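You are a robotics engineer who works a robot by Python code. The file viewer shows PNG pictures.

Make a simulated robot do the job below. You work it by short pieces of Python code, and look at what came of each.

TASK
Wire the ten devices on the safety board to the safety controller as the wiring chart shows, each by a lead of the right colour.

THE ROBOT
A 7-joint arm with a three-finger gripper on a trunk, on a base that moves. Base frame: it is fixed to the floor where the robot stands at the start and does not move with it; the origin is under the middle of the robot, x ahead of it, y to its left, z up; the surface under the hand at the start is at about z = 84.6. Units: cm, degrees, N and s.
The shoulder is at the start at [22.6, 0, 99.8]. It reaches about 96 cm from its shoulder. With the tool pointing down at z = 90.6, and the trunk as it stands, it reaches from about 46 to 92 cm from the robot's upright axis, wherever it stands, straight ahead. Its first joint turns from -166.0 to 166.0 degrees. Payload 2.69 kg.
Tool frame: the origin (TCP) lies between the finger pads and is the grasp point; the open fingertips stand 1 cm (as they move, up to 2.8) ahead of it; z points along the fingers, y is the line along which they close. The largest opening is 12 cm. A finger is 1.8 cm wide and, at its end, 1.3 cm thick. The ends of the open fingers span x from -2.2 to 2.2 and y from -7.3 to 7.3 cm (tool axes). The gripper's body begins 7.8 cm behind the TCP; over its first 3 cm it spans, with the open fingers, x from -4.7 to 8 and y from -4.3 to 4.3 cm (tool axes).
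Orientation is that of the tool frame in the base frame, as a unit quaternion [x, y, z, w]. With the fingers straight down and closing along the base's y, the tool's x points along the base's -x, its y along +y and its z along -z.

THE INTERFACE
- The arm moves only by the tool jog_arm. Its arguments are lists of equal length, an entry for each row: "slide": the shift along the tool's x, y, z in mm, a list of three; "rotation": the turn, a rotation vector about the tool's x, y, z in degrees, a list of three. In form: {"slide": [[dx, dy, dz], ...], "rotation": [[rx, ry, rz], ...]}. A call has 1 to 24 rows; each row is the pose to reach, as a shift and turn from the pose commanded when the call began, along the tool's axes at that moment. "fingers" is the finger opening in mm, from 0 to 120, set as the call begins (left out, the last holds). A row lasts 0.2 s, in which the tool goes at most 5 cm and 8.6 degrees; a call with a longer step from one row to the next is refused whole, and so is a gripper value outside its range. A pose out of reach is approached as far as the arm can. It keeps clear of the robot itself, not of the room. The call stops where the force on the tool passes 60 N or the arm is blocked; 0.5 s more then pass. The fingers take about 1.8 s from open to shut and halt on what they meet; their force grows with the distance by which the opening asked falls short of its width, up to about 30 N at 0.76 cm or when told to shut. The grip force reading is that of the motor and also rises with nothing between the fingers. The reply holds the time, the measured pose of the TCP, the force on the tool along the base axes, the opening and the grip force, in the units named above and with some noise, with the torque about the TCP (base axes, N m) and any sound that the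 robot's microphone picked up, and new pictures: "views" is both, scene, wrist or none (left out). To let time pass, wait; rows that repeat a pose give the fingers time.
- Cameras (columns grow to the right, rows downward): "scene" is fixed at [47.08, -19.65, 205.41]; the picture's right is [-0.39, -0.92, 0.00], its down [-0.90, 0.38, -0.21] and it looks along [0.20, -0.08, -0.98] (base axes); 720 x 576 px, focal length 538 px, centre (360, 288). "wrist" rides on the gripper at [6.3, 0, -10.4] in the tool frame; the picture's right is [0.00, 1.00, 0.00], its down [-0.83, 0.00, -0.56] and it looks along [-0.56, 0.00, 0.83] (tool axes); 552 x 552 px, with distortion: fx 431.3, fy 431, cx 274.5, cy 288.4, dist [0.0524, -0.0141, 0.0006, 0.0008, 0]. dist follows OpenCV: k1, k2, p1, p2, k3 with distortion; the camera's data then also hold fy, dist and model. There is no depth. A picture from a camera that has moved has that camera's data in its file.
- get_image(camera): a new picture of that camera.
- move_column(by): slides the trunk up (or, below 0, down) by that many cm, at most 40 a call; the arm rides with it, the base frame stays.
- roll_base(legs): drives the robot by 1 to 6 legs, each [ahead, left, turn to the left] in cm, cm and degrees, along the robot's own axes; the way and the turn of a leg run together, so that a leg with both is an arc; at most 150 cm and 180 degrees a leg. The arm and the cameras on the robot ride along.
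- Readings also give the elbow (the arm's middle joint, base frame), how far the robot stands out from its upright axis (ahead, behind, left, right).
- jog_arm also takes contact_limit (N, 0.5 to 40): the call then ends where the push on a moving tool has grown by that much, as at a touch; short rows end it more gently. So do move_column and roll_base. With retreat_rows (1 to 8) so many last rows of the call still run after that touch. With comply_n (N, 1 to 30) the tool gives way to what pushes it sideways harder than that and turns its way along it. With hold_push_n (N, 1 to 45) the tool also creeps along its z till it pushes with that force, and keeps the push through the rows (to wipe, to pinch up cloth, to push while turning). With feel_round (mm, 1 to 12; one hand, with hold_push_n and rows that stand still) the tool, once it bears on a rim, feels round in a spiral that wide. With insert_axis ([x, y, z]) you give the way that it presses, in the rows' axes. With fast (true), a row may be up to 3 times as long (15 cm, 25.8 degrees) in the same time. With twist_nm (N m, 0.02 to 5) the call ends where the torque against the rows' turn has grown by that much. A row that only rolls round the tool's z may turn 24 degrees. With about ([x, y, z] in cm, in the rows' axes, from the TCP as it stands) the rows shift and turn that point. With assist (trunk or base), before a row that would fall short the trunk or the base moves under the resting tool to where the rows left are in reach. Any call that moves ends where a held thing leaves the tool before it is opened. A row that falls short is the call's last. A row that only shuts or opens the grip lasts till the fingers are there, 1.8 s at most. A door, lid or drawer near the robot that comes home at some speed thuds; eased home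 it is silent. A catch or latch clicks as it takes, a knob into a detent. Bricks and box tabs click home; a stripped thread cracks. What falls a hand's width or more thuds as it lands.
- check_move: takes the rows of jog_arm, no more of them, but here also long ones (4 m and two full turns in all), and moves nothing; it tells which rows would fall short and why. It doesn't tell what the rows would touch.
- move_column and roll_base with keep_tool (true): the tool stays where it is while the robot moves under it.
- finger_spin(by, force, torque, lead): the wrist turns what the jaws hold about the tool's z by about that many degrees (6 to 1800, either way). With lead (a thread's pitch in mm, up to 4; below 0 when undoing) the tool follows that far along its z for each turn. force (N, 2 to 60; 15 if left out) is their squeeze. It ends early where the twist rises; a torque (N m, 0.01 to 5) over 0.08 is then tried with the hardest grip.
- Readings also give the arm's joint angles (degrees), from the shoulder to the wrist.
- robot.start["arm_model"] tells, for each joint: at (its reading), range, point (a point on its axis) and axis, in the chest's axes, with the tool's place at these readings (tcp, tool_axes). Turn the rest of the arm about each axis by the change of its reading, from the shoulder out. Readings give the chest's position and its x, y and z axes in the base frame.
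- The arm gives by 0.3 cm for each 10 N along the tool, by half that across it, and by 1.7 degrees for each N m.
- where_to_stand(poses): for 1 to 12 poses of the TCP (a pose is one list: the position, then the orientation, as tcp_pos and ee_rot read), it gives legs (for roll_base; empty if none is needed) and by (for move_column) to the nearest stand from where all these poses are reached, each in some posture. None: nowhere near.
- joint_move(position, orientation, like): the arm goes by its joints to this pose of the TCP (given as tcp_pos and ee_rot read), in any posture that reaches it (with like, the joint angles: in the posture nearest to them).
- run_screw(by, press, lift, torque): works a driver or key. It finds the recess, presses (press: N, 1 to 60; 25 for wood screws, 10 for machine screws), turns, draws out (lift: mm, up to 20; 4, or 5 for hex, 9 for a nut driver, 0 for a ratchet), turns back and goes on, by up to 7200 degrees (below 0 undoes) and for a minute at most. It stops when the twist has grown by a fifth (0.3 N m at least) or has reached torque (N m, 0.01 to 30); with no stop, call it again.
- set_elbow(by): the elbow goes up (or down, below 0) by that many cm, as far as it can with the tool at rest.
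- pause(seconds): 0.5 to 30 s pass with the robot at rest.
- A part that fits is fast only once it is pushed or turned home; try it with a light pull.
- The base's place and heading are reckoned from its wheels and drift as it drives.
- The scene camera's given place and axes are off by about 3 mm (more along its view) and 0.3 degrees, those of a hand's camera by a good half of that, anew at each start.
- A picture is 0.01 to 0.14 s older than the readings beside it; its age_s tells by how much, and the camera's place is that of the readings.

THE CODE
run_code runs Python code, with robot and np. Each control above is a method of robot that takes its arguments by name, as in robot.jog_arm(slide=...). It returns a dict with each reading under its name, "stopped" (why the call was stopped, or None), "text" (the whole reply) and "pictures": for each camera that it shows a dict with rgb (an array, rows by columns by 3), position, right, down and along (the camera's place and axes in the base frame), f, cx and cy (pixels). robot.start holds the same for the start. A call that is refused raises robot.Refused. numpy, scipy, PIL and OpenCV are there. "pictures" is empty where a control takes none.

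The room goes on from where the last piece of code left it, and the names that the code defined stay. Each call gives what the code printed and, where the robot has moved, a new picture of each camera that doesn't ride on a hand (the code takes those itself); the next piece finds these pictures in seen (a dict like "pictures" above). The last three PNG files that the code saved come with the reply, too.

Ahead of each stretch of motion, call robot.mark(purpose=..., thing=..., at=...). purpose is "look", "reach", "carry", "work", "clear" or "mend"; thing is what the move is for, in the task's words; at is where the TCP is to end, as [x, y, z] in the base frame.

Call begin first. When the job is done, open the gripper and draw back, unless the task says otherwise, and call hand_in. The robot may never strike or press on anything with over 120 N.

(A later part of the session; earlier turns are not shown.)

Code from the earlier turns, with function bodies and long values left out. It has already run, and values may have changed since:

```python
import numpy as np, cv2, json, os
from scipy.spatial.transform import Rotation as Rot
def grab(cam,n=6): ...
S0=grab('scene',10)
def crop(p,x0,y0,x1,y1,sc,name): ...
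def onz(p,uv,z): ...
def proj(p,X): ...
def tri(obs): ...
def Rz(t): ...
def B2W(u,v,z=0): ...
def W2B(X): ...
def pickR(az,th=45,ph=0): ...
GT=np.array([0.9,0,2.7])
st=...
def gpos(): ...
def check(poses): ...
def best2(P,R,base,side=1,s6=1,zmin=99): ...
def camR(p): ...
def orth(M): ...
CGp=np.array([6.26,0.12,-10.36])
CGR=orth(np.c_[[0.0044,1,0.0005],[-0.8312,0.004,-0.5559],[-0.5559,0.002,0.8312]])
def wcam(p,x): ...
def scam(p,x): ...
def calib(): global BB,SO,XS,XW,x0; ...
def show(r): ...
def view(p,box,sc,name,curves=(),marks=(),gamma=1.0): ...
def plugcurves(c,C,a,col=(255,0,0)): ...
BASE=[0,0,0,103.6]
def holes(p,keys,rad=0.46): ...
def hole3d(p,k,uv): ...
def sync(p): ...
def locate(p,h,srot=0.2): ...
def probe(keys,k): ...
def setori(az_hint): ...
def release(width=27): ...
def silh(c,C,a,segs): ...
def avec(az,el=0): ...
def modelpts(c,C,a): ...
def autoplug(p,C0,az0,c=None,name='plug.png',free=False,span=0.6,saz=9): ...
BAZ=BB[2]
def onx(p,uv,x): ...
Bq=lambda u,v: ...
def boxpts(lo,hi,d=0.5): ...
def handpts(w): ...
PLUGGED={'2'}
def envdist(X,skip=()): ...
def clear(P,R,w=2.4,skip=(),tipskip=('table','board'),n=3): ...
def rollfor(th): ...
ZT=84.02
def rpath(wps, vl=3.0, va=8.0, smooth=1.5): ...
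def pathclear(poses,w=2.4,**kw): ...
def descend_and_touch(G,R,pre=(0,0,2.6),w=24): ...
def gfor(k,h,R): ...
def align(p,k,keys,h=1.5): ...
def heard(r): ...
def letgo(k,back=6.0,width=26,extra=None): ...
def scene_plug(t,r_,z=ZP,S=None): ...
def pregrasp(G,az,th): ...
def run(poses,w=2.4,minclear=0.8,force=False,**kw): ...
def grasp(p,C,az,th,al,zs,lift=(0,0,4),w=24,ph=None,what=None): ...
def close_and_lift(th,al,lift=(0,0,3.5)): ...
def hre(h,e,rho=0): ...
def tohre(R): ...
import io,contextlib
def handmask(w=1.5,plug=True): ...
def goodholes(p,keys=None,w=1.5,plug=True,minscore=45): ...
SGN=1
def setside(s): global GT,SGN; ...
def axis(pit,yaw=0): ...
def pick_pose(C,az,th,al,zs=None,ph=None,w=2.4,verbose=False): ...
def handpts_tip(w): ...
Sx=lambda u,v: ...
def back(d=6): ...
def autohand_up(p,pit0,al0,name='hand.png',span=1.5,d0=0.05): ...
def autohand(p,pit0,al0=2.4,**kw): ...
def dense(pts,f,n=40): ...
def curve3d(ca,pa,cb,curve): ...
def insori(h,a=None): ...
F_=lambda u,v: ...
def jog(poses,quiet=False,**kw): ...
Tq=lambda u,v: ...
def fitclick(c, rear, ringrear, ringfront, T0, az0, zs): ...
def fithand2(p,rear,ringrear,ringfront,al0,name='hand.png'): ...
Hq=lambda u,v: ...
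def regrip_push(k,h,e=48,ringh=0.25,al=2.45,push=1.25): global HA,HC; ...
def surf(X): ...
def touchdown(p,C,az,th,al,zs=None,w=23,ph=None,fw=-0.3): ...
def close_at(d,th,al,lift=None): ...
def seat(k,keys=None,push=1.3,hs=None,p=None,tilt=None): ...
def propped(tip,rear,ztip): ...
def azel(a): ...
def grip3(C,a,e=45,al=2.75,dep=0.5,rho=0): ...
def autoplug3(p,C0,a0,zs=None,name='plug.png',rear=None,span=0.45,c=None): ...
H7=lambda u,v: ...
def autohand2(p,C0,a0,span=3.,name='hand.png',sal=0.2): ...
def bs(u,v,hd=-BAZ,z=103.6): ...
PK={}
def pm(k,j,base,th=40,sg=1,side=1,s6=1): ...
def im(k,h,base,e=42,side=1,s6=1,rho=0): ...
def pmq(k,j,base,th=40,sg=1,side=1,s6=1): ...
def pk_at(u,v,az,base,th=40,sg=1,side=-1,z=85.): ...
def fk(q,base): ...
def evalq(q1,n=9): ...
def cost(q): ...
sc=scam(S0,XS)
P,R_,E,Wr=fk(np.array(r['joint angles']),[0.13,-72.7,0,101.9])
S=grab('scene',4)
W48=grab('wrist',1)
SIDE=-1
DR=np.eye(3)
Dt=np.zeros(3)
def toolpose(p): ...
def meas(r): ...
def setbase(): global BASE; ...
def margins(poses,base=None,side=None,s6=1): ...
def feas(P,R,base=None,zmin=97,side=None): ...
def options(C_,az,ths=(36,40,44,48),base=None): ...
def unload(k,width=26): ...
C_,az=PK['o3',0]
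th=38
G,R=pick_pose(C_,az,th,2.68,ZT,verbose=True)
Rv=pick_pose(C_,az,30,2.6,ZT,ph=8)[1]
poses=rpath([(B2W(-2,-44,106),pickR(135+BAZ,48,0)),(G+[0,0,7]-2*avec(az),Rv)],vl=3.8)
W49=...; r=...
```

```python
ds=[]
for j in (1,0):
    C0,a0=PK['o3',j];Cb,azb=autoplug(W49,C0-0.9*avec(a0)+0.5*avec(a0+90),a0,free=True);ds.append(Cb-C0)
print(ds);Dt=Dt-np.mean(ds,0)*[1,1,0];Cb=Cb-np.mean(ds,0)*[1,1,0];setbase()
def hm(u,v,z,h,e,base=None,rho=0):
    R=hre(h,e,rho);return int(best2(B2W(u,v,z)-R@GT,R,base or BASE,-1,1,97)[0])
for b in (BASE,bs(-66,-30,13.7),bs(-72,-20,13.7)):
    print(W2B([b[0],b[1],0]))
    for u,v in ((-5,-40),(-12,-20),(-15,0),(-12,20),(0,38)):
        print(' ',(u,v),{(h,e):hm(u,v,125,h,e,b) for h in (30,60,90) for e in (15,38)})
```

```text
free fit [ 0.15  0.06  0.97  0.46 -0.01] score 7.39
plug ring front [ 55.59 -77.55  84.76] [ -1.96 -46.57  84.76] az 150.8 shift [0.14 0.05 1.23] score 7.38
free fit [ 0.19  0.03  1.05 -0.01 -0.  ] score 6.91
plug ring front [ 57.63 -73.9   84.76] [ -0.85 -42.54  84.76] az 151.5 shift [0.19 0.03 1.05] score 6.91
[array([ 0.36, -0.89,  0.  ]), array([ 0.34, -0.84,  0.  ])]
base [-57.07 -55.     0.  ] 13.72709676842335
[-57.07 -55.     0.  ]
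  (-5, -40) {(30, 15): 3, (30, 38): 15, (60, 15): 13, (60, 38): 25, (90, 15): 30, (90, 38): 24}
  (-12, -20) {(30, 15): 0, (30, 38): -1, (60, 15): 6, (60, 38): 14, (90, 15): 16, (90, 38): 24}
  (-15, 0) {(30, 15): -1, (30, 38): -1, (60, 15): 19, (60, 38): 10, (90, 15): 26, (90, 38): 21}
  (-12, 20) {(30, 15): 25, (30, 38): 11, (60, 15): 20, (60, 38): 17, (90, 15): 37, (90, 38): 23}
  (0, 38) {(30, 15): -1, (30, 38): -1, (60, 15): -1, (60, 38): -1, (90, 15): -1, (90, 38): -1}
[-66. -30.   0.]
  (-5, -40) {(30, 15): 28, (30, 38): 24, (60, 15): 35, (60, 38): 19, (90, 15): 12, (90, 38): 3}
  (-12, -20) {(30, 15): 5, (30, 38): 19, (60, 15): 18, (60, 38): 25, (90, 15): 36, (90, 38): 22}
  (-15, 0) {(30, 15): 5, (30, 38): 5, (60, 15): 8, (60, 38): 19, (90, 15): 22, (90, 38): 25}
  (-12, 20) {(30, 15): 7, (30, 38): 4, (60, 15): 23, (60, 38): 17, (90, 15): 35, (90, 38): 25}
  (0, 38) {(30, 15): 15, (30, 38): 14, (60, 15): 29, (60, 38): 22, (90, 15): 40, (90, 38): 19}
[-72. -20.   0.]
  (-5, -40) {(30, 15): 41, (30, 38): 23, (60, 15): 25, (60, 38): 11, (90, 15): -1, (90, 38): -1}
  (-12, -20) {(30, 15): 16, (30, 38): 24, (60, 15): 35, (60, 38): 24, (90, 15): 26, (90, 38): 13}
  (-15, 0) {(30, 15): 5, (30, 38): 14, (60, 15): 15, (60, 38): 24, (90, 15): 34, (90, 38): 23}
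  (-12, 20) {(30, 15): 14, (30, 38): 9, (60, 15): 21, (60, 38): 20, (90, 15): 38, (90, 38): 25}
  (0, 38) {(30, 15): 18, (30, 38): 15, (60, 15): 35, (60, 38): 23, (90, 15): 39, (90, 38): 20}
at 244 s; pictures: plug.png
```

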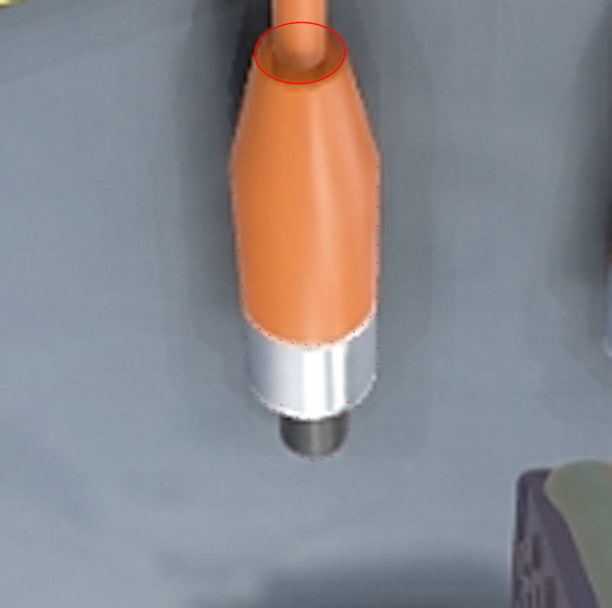

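```python
def touch_and_measure(p,C,az,th,al,zs=None,w=23,ph=None,fw=-0.3):
    q=touchdown(p,C,az,th,al,zs,w=w,ph=ph,fw=fw)
    if q is None: return None,None,None,None
    C3,az3=autoplug(q,C,az,span=0.3,saz=6,free=True);Pc,Rc=toolpose(q);d=C3-(Pc+Rc@GT)
    print('along %.2f lat %.2f dyaw %.1f'%(d@avec(az3),d@Rc[:,1],az3-az));return q,C3,az3,d@avec(az3)
q,C3,az3,alm=touch_and_measure(W49,Cb,azb,39,2.62,ZT)
```

```text
roll 14.0 depth 0.20
clear (3.37, 'links', 'table', 4) margin 11
every row is in reach
t 245.6 tcp [60.9, -75.08, 87.4] F [-0.1, -0.5, 0.2] T [0.01, 0.01, 0.03] grip 2.39 0.0 q [52.8, 104.1, -98.0, 96.0, -43.6, 105.5, 76.9] elb [46.85, -99.26, 110.15]
   err [-0.2   0.03 -0.09] [-0.02 -0.04 -0.33]
t 247.0 tcp [61.08, -75.11, 87.16] F [0.2, 0.6, 0.6] T [0.02, 0.01, -0.01] grip 2.39 0.1 q [52.8, 103.8, -98.2, 96.1, -43.9, 105.2, 76.8] elb [47.23, -99.43, 109.93]
   extra {'stopped in row 5': "the force on the tool changed by as much as was asked; the commanded pose now lies on the row's line, as far along as the tool got"} 
   err [-0.02 -0.    0.47] [ 0.05 -0.21 -0.34]
grip point - plan [0.14 0.12 0.06] [0.   0.   0.06]
free fit [ 0.18 -0.15 -0.7   0.   -0.  ] score 5.87
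plug ring front [ 57.2  -72.81  84.76] [ -1.53 -41.58  84.76] az 150.8 shift [ 0.18 -0.15 -0.7 ] score 5.87
along 2.86 lat 0.01 dyaw -0.7
at 247 s; pictures: scene, touch.png, plug.png
```

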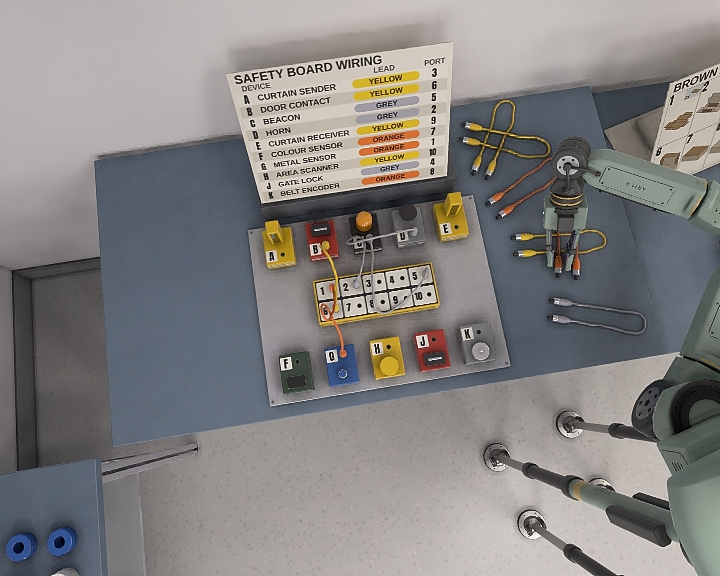

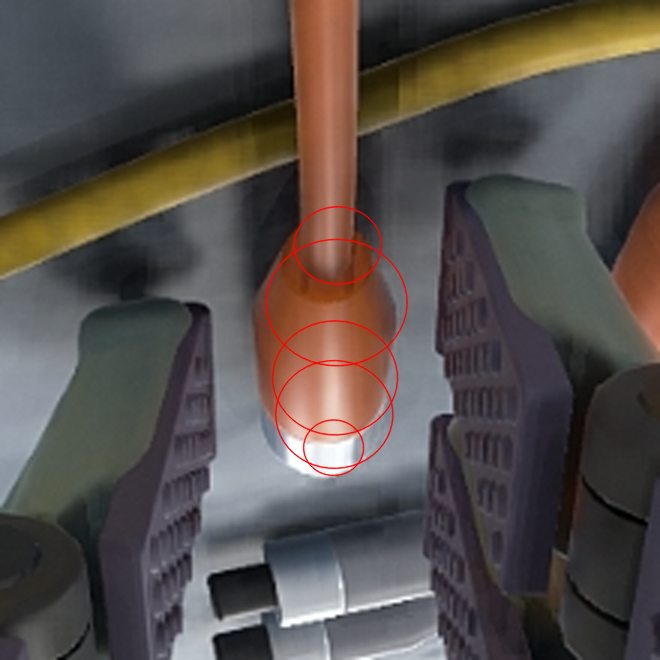

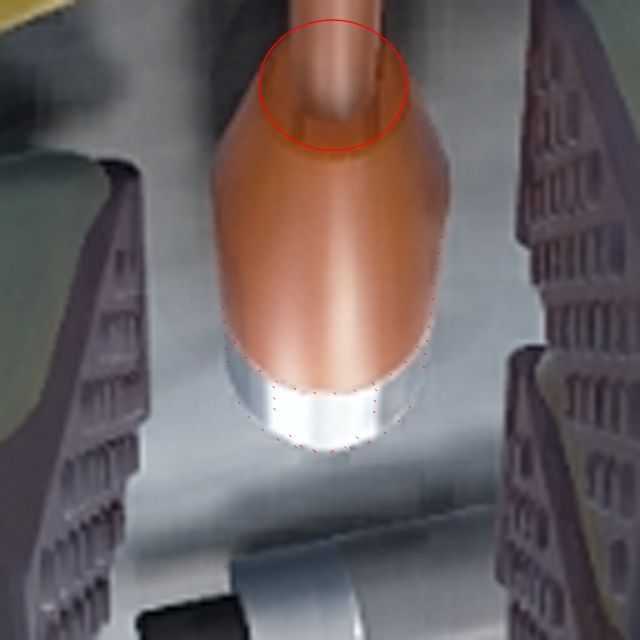

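```python
robot.mark(purpose='carry',thing='orange lead, first plug to colour sensor F',at=[float(v) for v in np.round(SO['F']+[0,0,4],1)])
def close_at(d,th,al,lift=None):
    P1=st['P']+d
    r=jog([(P1,st['R'])]+[(P1,st['R'])]*4,fingers=0) if np.linalg.norm(d)>0.03 else jog([(st['P'],st['R'])],fingers=0)
    if r['finger_force']<25: r=jog([(st['P'],st['R'])],fingers=0)
    p=grab('wrist',1);Pc,Rc=toolpose(p)
    if np.linalg.norm(Pc-st['P'])>0.35: st['P']=Pc
    if not 1.2<r['grip_width']<1.75: print('ODD GRIP');return p,None,None
    C,a=autohand(p,th-.5,al)
    return p,C,a
def slerpR(A,B,s): return A@Rot.from_rotvec(Rot.from_matrix(A.T@B).as_rotvec()*s).as_matrix()
W50,HC,HA=close_at(0.1*avec(az3),38,2.62)
if HC is not None:
    Ri=insori(90);R0=st['R']
    wps=[(gpos()+[0,0,4],R0),(B2W(0,-41,101),slerpR(R0,Ri,0.42)),(B2W(-2,-40,114),slerpR(R0,Ri,0.85)),(B2W(-5,-39,126),Ri)]
    poses=rpath(wps,vl=3.0);print([tohre(R).tolist() for P,R in poses[::3]])
    r=run(poses,w=1.5)
    if r:
        W51=grab('wrist',1);crop(W51,0,0,552,552,2,'w.png');HC2,HA2=autohand2(W51,HC,HA)
```

```text
t 248.6 tcp [60.86, -75.16, 87.16] F [-0.4, -1.2, 0.9] T [-0.04, 0.02, 0.01] grip 1.5 30.1 q [52.9, 103.9, -98.1, 96.3, -43.8, 105.2, 76.9] elb [46.95, -99.32, 109.77]
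   extra {'mean force': [0.06, -0.59, 1.2]} 
   err [-0.15 -0.1  -0.04] [-0.02 -0.04 -0.33]
in hand: pitch 40.3 yaw -1.4 along 2.63 depth 0.26 y 0.02 score 5.97 [-1.27 -0.04  4.21]
[[-178.1, 49.1, -158.6], [-178.4, 58.2, -172.4], [170.4, 70.0, 158.3], [130.6, 75.5, 100.9], [94.9, 68.5, 47.7], [86.2, 56.4, 20.7], [86.9, 45.7, 5.2], [88.8, 40.3, -1.9]]
22 rows; clear (4.34, 'links', 'table', 0) margins [12, 11, 11, 10, 11, 11, 12, 12, 13, 14, 15, 16, 18, 19, 20, 23, 22, 24, 23, 22, 22, 22]
every row is in reach
t 253.5 tcp [54.02, -72.81, 127.07] F [-0.6, -0.6, 0.5] T [-0.05, 0.0, 0.0] grip 1.5 29.9 q [63.8, 98.5, -24.2, 101.4, -44.2, 99.5, -6.9] elb [39.95, -104.23, 110.53]
   err [-0.12  0.09  0.01] [-0.28 -0.04 -0.22]
in hand: pitch 39.7 yaw -1.4 along 2.71 depth 0.21 y 0.03 score 6.92 [-1.32 -0.04  4.27]
at 254 s; pictures: scene, w.png, hand.png
```

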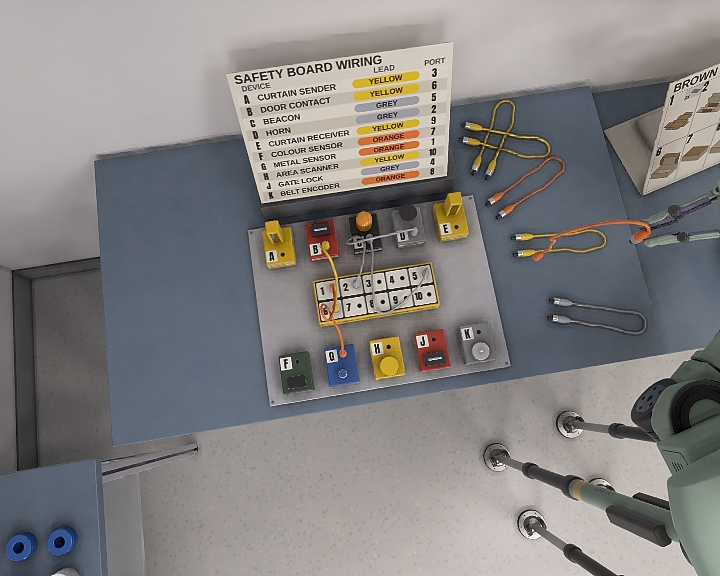

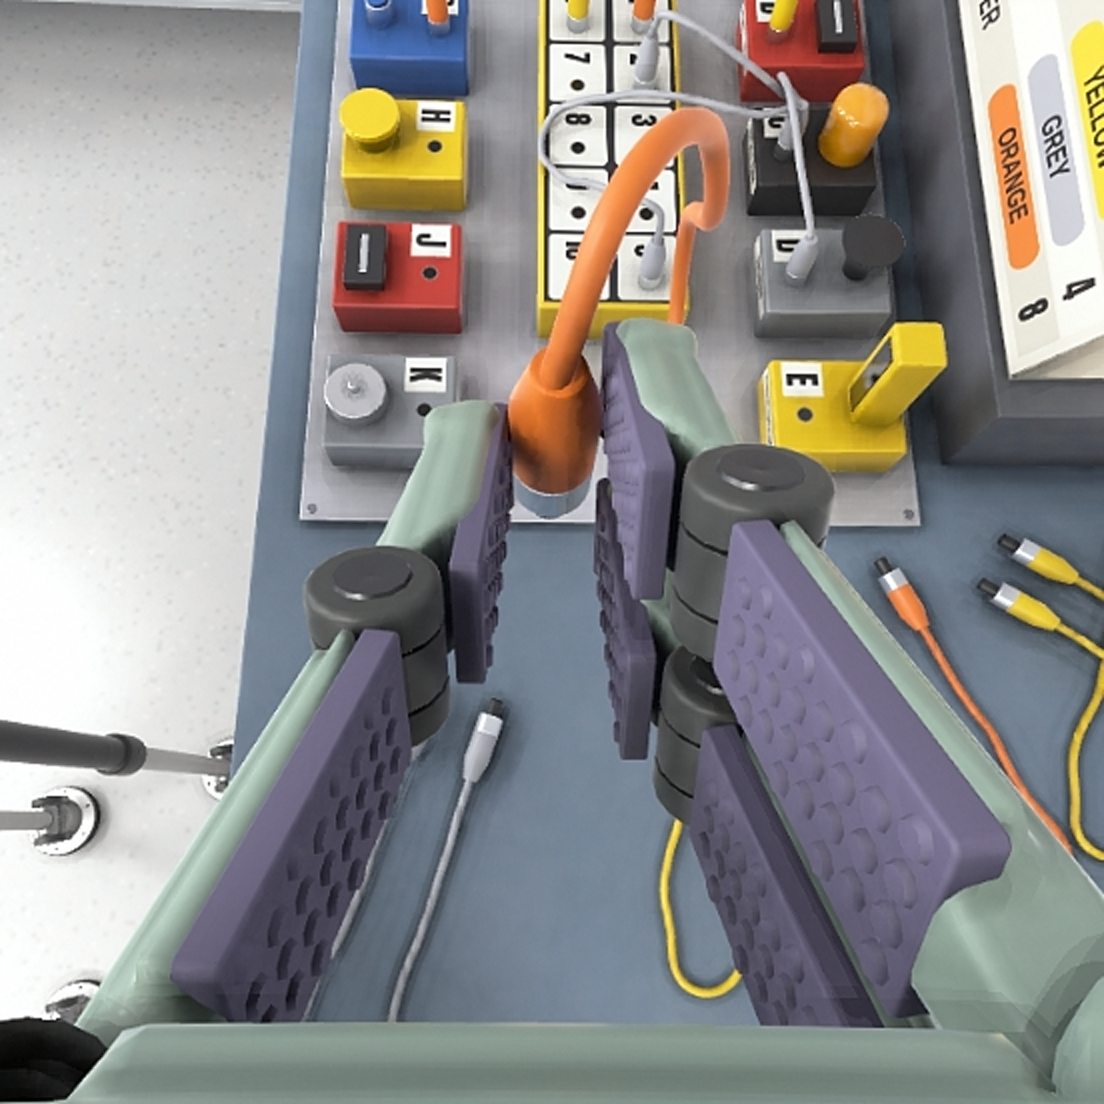

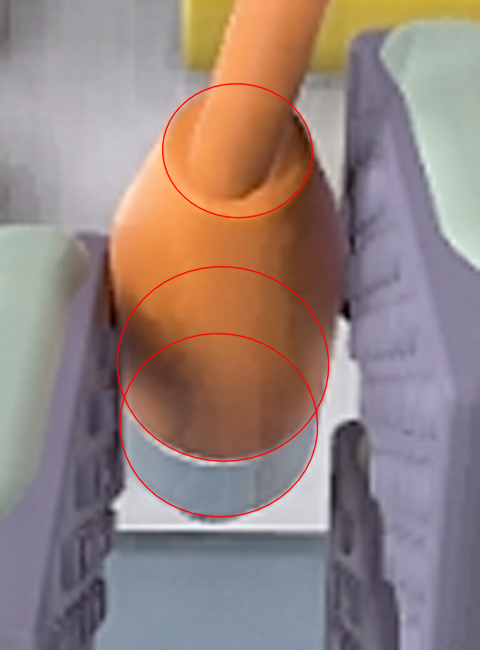

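```python
S=grab('scene',6);fs=view(S,(520,200,670,280),8,'s.png')
def register(p,keys,apply=True):
    global DR,Dt
    c=wcam(p,XW);hs={};buf=io.StringIO()
    with contextlib.redirect_stdout(buf): hs=holes(p,keys)
    print(buf.getvalue())
    A=np.array([hole3d(p,k,hs[k])[:2] for k in hs]);B=np.array([SO[k][:2] for k in hs])
    a,b=A-A.mean(0),B-B.mean(0);ang=np.degrees(np.arctan2((a[:,0]*b[:,1]-a[:,1]*b[:,0]).sum(),(a*b).sum()))
    Rr=Rz(ang);t=np.r_[B.mean(0),0]-Rr@np.r_[A.mean(0),0];print('yaw %.2f shift'%ang,B.mean(0)-A.mean(0),'res',np.round(np.linalg.norm((Rr[:2,:2]@A.T).T+t[:2]-B,axis=1),2))
    if apply: DR=Rr@DR;Dt=Rr@Dt+t;st['P']=Rr@st['P']+t;st['R']=Rr@st['R'];setbase()
register(W51,['E','J','H','7','8','9','K'],apply=False)
view(W51,(140,0,480,260),3,'w.png',marks=[(proj(wcam(W51,XW),[SO[k] for k in SO]),(255,0,0))]);
```

```text
E off [-0.21 -0.08] score 56 [401.97 206.7 ]
J off [-0.16 -0.11] score 49 [214.39 136.03]
H off [-0.17 -0.13] score 58 [216.88  72.83]
7 off [-0.15 -0.14] score 71 [288.44  42.01]
8 off [-0.18 -0.14] score 73 [288.44  73.37]
9 off [-0.16 -0.14] score 73 [288.77 105.9 ]
K off [-0.16 -0.08] score 49 [211.42 204.42]

yaw 0.05 shift [0.17 0.12] res [0.05 0.01 0.02 0.02 0.02 0.02 0.04]
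at 259 s; pictures: s.png, w.png
```

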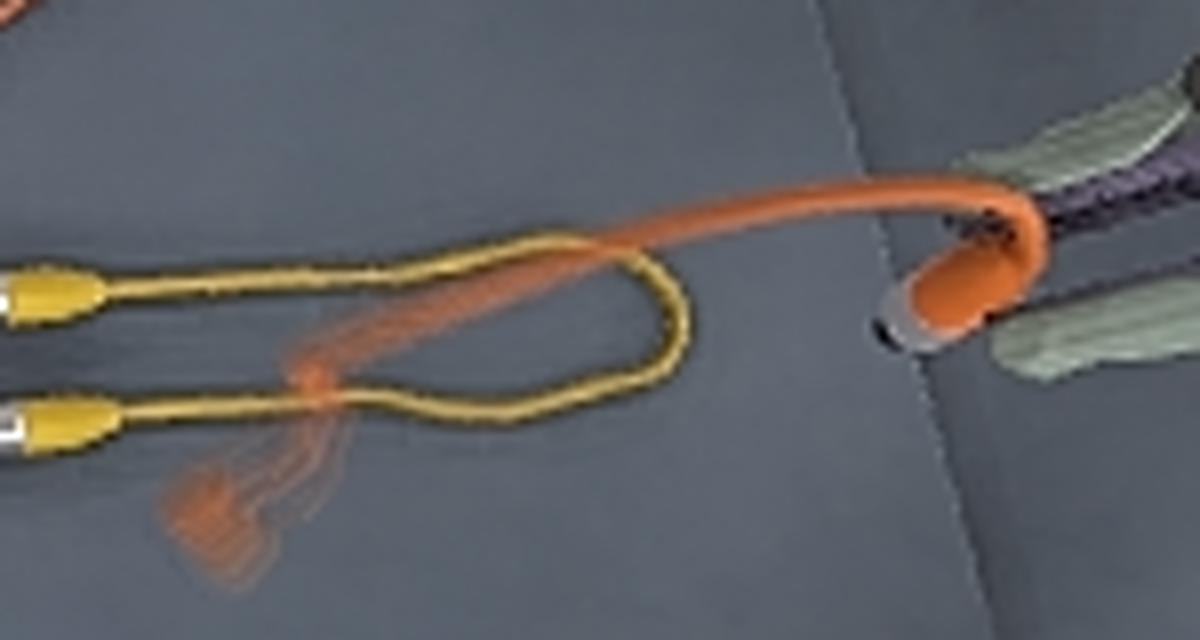

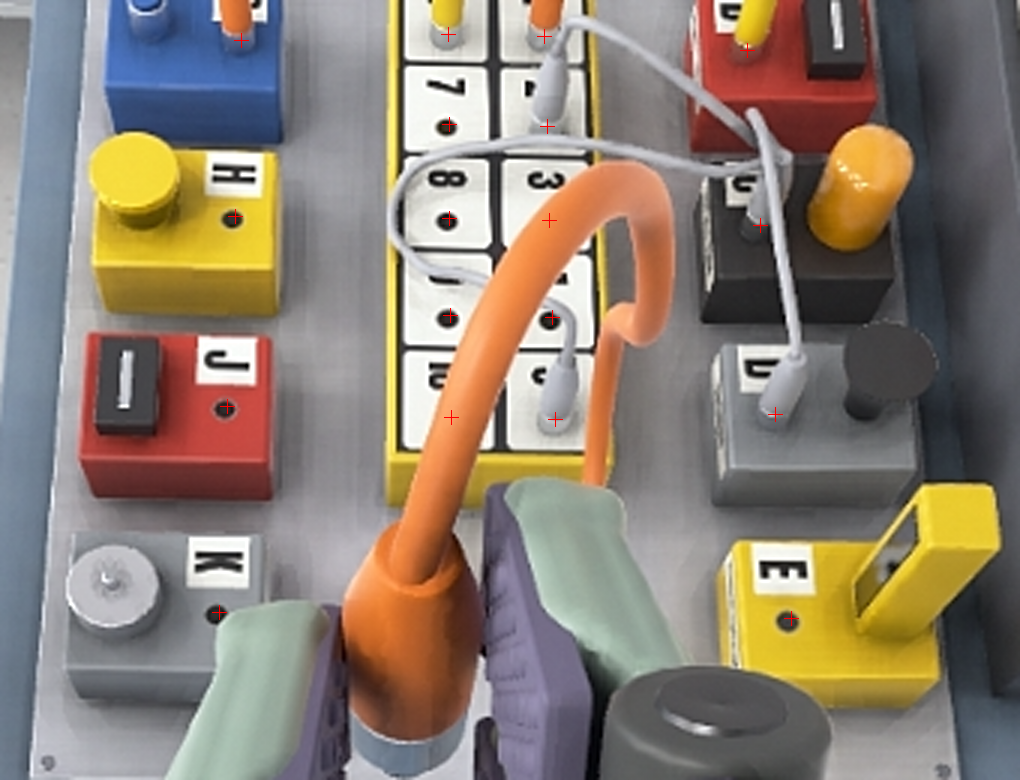

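```python
register(W51,['E','J','H','7','8','9','K']);HC,HA=HC2,HA2
X,e=tri([(scam(S0,XS),(559,247.5)),(wcam(W51,XW),(346,108))]);print('kink',W2B(X),e)
def roll_to(u,v,hd=None,**kw):
    d=Rz(BASE[2]).T@(B2W(u,v,0)-[BASE[0],BASE[1],0]);turn=0 if hd is None else hd+BAZ-BASE[2]
    r=robot.roll_base(legs=[[float(d[0]),float(d[1]),float(turn)]],**kw);st['last']=r;show(r);setbase();sync(grab('wrist',1));print('grip at',W2B(gpos()));return r
r=roll_to(-69,-23)
Ri=insori(80)
poses=rpath([(B2W(-19,5,127.5),insori(90)),(B2W(-16,18,127),insori(88)),(B2W(-4,31,122),Ri)],vl=3.0)
r=run(poses,w=1.5)
W52=grab('wrist',1);crop(W52,0,0,552,552,1.5,'w.png')
```

```text
E off [-0.21 -0.08] score 56 [401.97 206.7 ]
J off [-0.16 -0.11] score 49 [214.39 136.03]
H off [-0.17 -0.13] score 58 [216.88  72.83]
7 off [-0.15 -0.14] score 71 [288.44  42.01]
8 off [-0.18 -0.14] score 73 [288.44  73.37]
9 off [-0.16 -0.14] score 73 [288.77 105.9 ]
K off [-0.16 -0.08] score 49 [211.42 204.42]

yaw 0.05 shift [0.17 0.12] res [0.05 0.01 0.02 0.02 0.02 0.02 0.04]
base [-56.88 -54.89   0.  ] 13.778684394337379
kink [ -2.22 -29.41 118.21] [1.219988432864601, 1.219988432864608]
t 262.3 tcp [49.88, -38.12, 126.95] F [0.0, -0.2, 0.1] T [0.0, -0.01, -0.04] grip 1.5 29.4 q [63.8, 98.5, -24.2, 101.4, -44.2, 99.5, -6.9] elb [35.68, -69.66, 110.4]
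base [-69.17 -21.72   0.  ] 13.97868439433738
grip at [-17.37  -6.11 126.03]
16 rows; clear (30.7, 'tips', 'Atop', 15) margins [22, 21, 22, 21, 21, 20, 20, 20, 21, 22, 23, 23, 23, 23, 24, 24]
every row is in reach
t 267.0 tcp [71.36, -4.99, 122.88] F [0.4, -0.4, -1.2] T [-0.05, 0.04, -0.01] grip 1.5 29.6 q [22.1, 112.4, -58.7, 79.3, -73.9, 72.5, 2.4] elb [50.37, -48.18, 117.33]
   err [ 0.22  0.13 -0.15] [ 0.26 -0.07 -0.33]
at 267 s; pictures: scene, w.png
```

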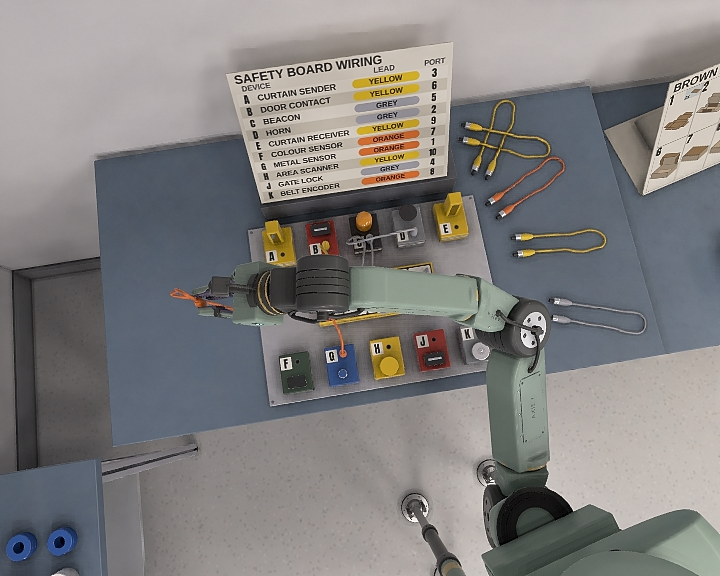

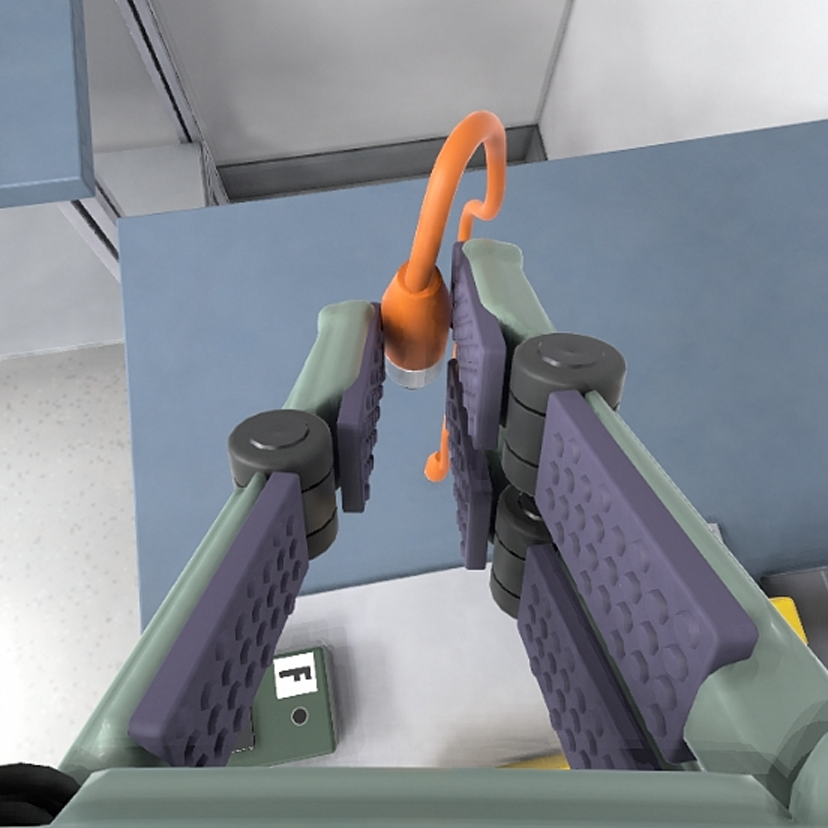

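```python
def shift_reg(p,keys,span=1.2):
    global Dt
    c=wcam(p,XW);buf=io.StringIO()
    with contextlib.redirect_stdout(buf): hs=holes(p,keys)
    print(buf.getvalue());d=np.mean([SO[k]-hole3d(p,k,hs[k]) for k in hs],0)*[1,1,0];Dt=Dt+d;st['P']=st['P']+d;print('shift',d)
d=SO['F']-onz(wcam(W52,XW),(300/1.5-.17,716/1.5-.17),SO['F'][2]);print(d);Dt=Dt+d*[1,1,0];st['P']=st['P']+d*[1,1,0];setbase()
Ri=insori(68);print(clear(SO['F']-Ri@HC,Ri,1.5,n=4),clear(SO['F']-Ri@HC,Ri,2.6,tipskip=('F',)),feas(SO['F']-Ri@HC,Ri))
poses=rpath([(B2W(-3.5,32,114),insori(78)),(B2W(-7,26,104),insori(72)),(B2W(-11.5,20.5,98.5),Ri),(gfor('F',5.0,Ri),Ri)],vl=2.5)
r=run(poses,w=1.5)
W53=grab('wrist',1);crop(W53,0,0,552,552,2,'w.png');S2=grab('scene',2);fs=view(S2,(190,240,350,400),6,'s.png');HC2,HA2=autohand2(W53,HC,HA)
```

```text
[ 0.07 -0.37  0.  ]
base [-69.02 -22.03   0.  ] 13.97868439433738
[(0.35, 'tips', 'F'), (0.68, 'tips', 'Ftop'), (1.33, 'links', 'plugG'), (2.19, 'box', 'Gtop')] [(0.21, 'tips', 'Ftop'), (1.32, 'links', 'plugG'), (2.19, 'box', 'Gtop')] 9
15 rows; clear (4.91, 'tips', 'Ftop', 14) margins [25, 28, 29, 31, 33, 35, 35, 35, 31, 26, 22, 17, 13, 11, 10]
every row is in reach
t 274.3 tcp [60.2, -12.98, 96.97] F [-0.4, -0.5, 0.2] T [0.04, -0.01, 0.03] grip 1.5 29.6 q [48.2, 95.7, -74.0, 135.2, -106.6, 57.2, 41.5] elb [45.29, -63.35, 106.56]
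   err [ 0.11 -0.02  0.06] [0.03 0.07 0.32]
in hand: pitch 39.4 yaw -1.4 along 2.78 depth 0.17 y 0.03 score 7.24 [-1.36 -0.04  4.33]
at 276 s; pictures: scene, w.png, s.png, hand.png
```

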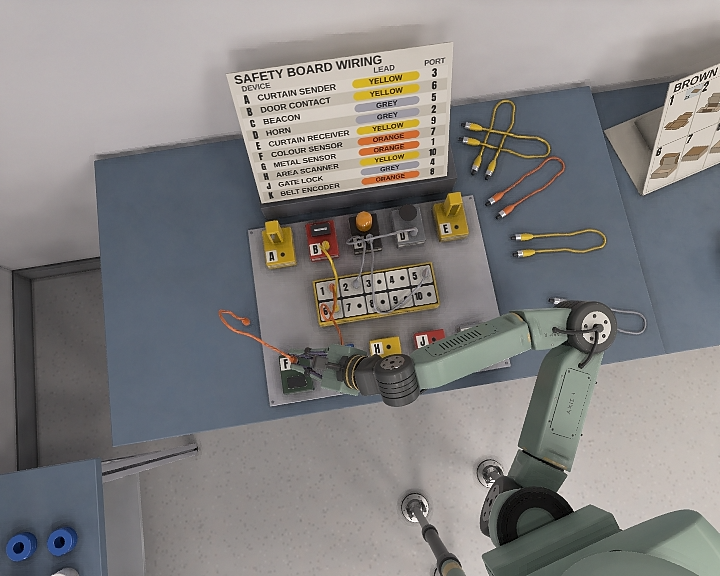

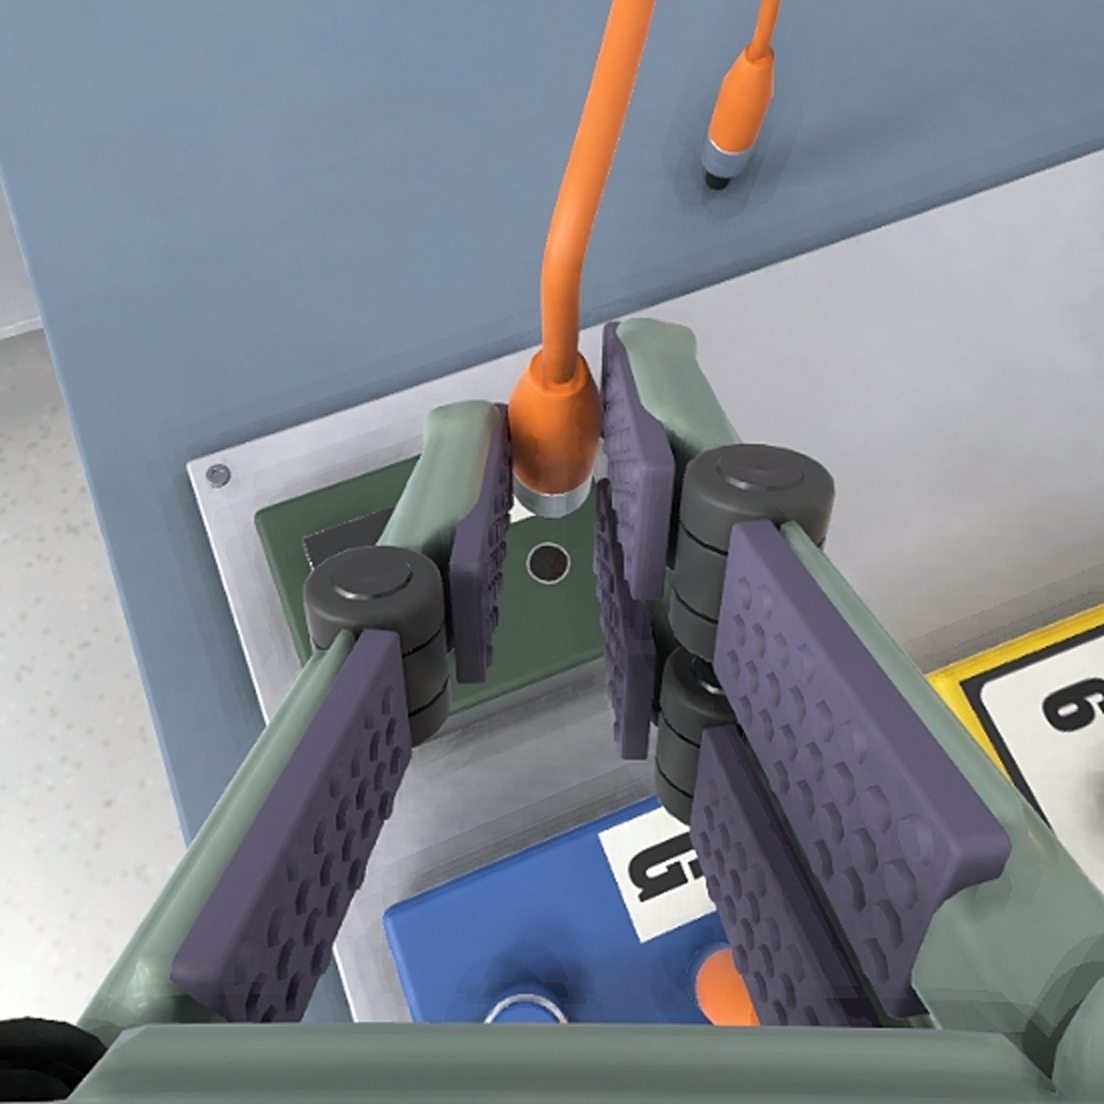

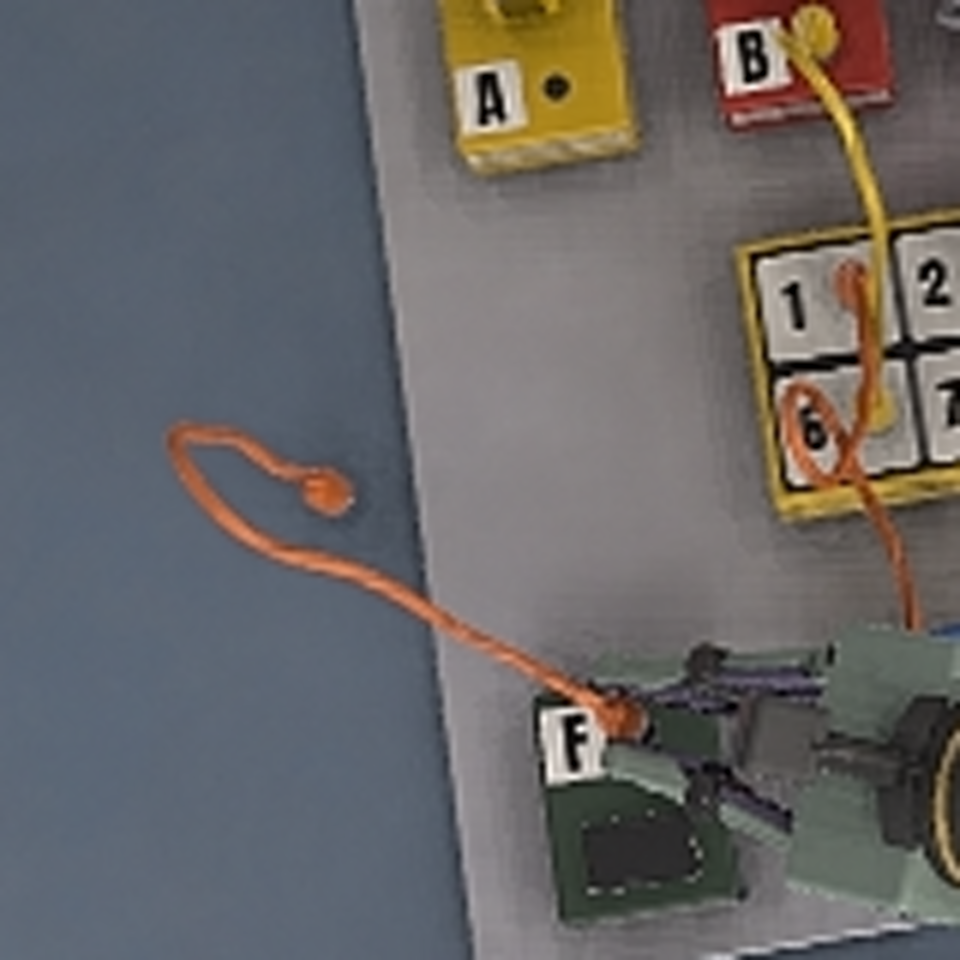

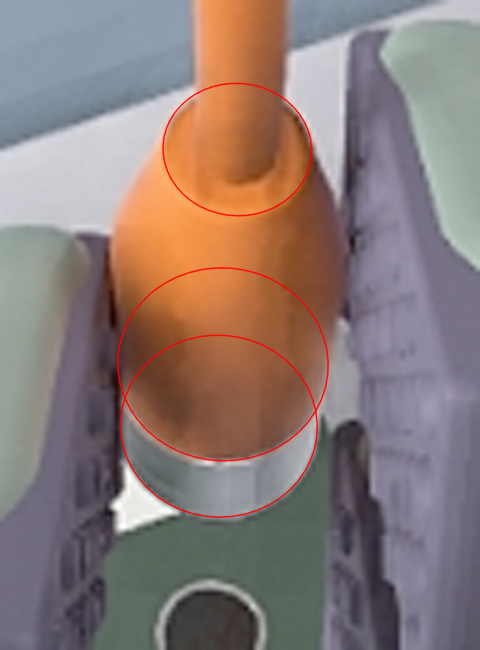

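```python
r=align(W53,'F',['F'])
p=seat('F');print(heard(st['last']))
view(p,(0,0,552,552),2,'w.png');S2=grab('scene',3);fs=view(S2,(190,240,350,400),6,'s.png')
```

```text
holes {'F': ([0.02, -0.01], 81)}
locate shift [-0.02  0.01 -0.    0.    0.    0.  ] res 0.00
now: ring - hole [-0.02  0.08  5.11] axis [-0. -0. -1.]
t 277.7 tcp [60.29, -13.07, 93.15] F [-0.1, -0.3, 0.4] T [-0.03, -0.01, 0.03] grip 1.5 29.7 q [48.3, 92.6, -79.3, 136.8, -113.6, 56.2, 43.5] elb [45.5, -63.19, 104.5]
   err [ 0.19 -0.1  -0.26] [-0.02  0.03 -0.4 ]
holes {}
ring - hole [0.  0.  1.5]
t 280.3 tcp [60.14, -13.04, 92.4] F [-1.9, 1.5, 2.9] T [0.13, 0.01, 0.09] grip 1.5 30.2 q [48.5, 91.6, -80.6, 137.1, -115.3, 55.6, 43.5] elb [45.36, -63.47, 103.79]
   err [ 0.04 -0.07 -0.11] [ 0.35 -0.12 -0.12]
finger gap 0.34, tilt 0 -> 0.34
t 283.1 tcp [60.17, -13.09, 91.46] F [-0.1, 1.7, 23.3] T [0.49, -0.31, 0.05] grip 1.5 30.3 q [49.2, 89.7, -82.6, 138.1, -119.3, 54.6, 44.0] elb [45.15, -63.66, 102.45]
   extra {'heard': 'snap'} 
   err [ 0.07 -0.12  0.85] [ 1.35 -1.16 -0.17]
snap
at 283 s; pictures: scene, w.png, s.png
```

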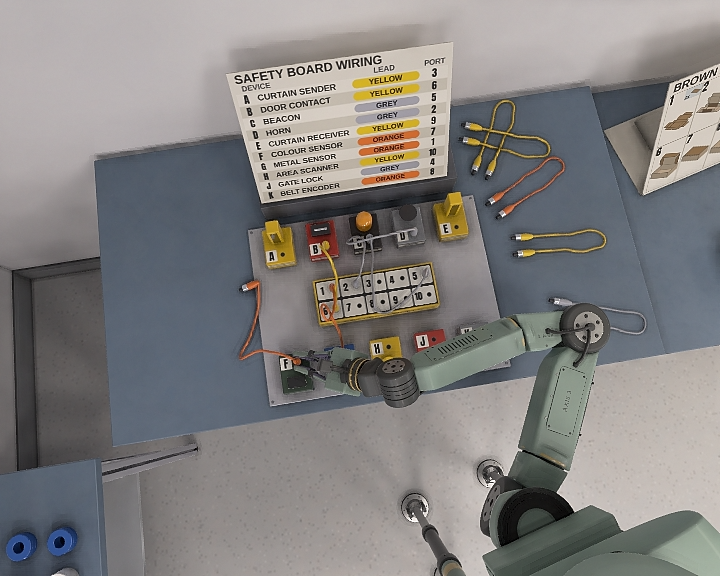

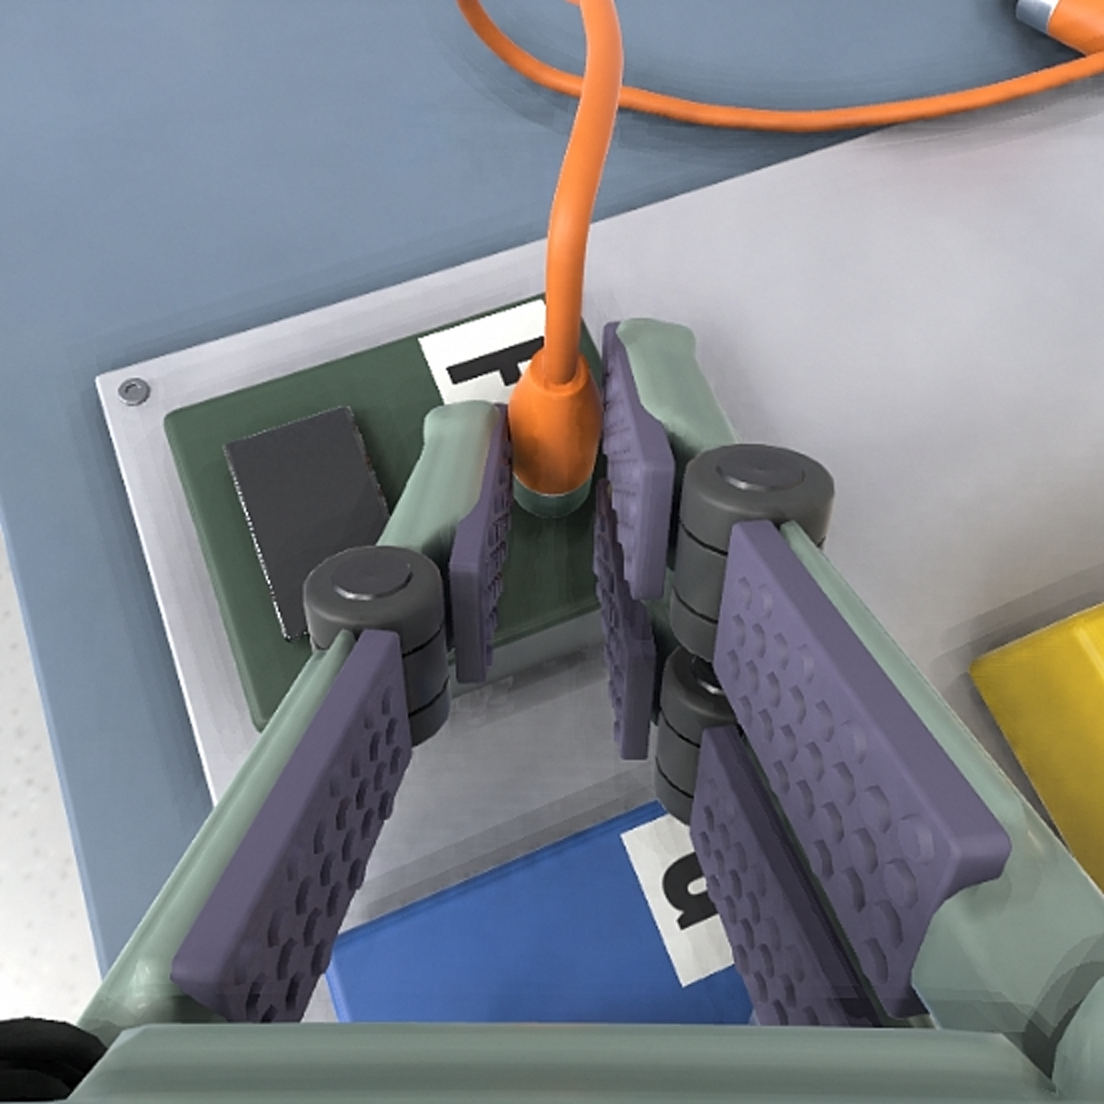

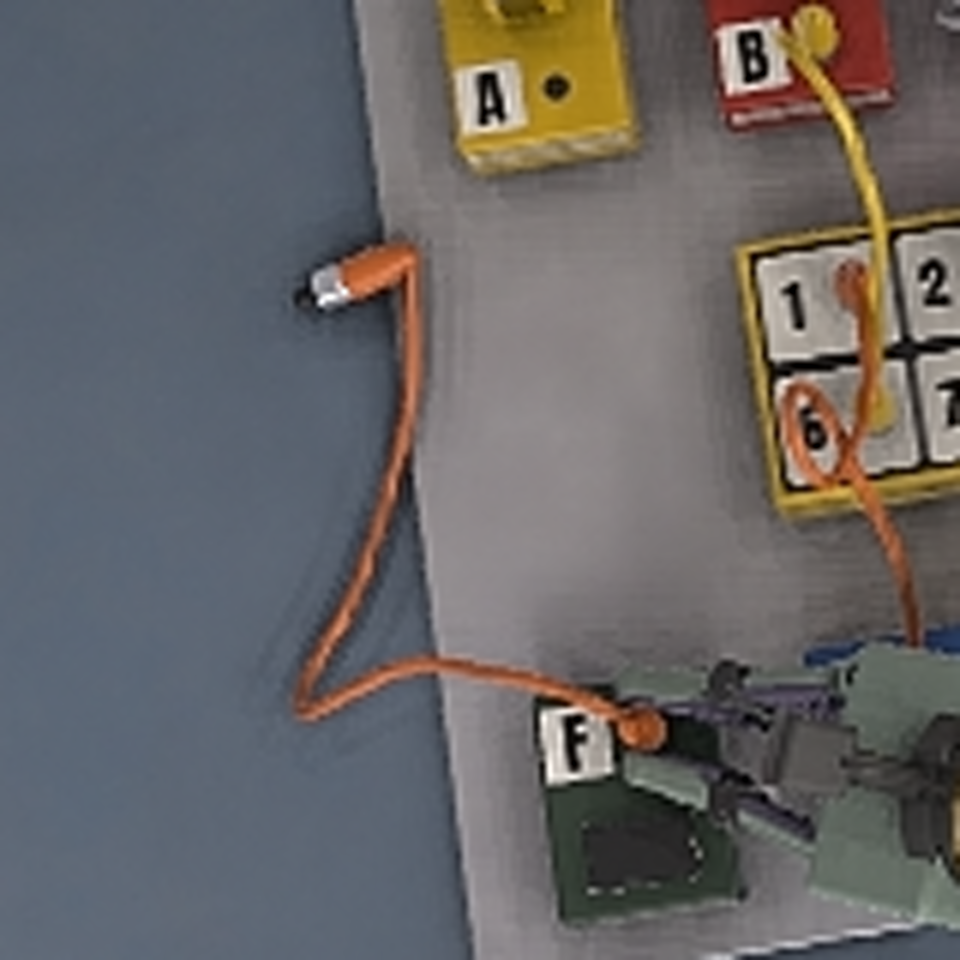

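```python
S2=grab('scene',8);fs=view(S2,(232,272,268,302),24,'s.png')
C_,az=scene_plug((190+299/6-.4,240+299/6-.4),(190+412/6-.4,240+258/6-.4),84.9);print(W2B(C_),az-BAZ)
view(S2,(232,272,268,302),24,'s2.png',plugcurves(scam(S0,XS),C_,avec(az)))
options(C_,az,ths=(38,42,46))
for h in (-10,0,10,20,30,45,60,75,90):
    R_=hre(h,42);P=SO['7']+[0,0,2.7]-R_@GT;print(h,feas(P,R_),feas(P+[0,0,6],R_),clear(P,R_,2.6,tipskip=('ctl',),n=2))
```

```text
[ 6.66 30.32 84.9 ] 101.33903109769885
1 38 roll 24.0 depth -0.05 [(-1.17, 'palm', 'Atop'), (0.17, 'wrist', 'Atop')] m -1 None
1 42 roll 25.0 depth -0.08 [(-1.13, 'palm', 'Atop'), (0.19, 'wrist', 'Atop')] m 13 [  -4.   95. -131.   16.   -2.   91.  117.]
1 46 roll 26.0 depth -0.11 [(-1.13, 'palm', 'Atop'), (-0.38, 'cam', 'B')] m 22 [   1.   96. -122.   25.   -7.   86.  118.]
-1 38 roll 14.0 depth -0.22 [(0.55, 'links', 'A'), (1.16, 'tips', 'A')] m 45 [ 24.  78. -72.  81. -93.  67. -40.]
-1 42 roll 15.0 depth -0.26 [(0.44, 'links', 'A'), (1.16, 'tips', 'A')] m 46 [ 26.  78. -73.  82. -90.  63. -42.]
-1 46 roll 16.0 depth -0.30 [(0.24, 'links', 'A'), (1.15, 'tips', 'A')] m 43 [ 29.  80. -78.  83. -83.  55. -46.]
-10 11 10 [(1.78, 'tips', 'plug6'), (2.02, 'box', 'plugG')]
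0 10 12 [(1.86, 'tips', 'plug6'), (3.11, 'palm', 'plugG')]
10 6 9 [(1.94, 'tips', 'plug6'), (3.03, 'tips', 'plug2')]
20 5 8 [(2.16, 'tips', 'plug6'), (2.8, 'tips', 'plug2')]
30 5 7 [(2.47, 'tips', 'plug2'), (2.48, 'tips', 'plug6')]
45 8 10 [(1.86, 'tips', 'plug2'), (3.09, 'tips', 'plug6')]
60 14 16 [(1.42, 'tips', 'plug2'), (3.26, 'links', 'ctl')]
75 23 25 [(1.26, 'tips', 'plug2'), (3.26, 'links', 'ctl')]
90 33 35 [(1.27, 'tips', 'plug2'), (3.03, 'links', 'plug2')]
at 283 s; pictures: s.png, s2.png
```

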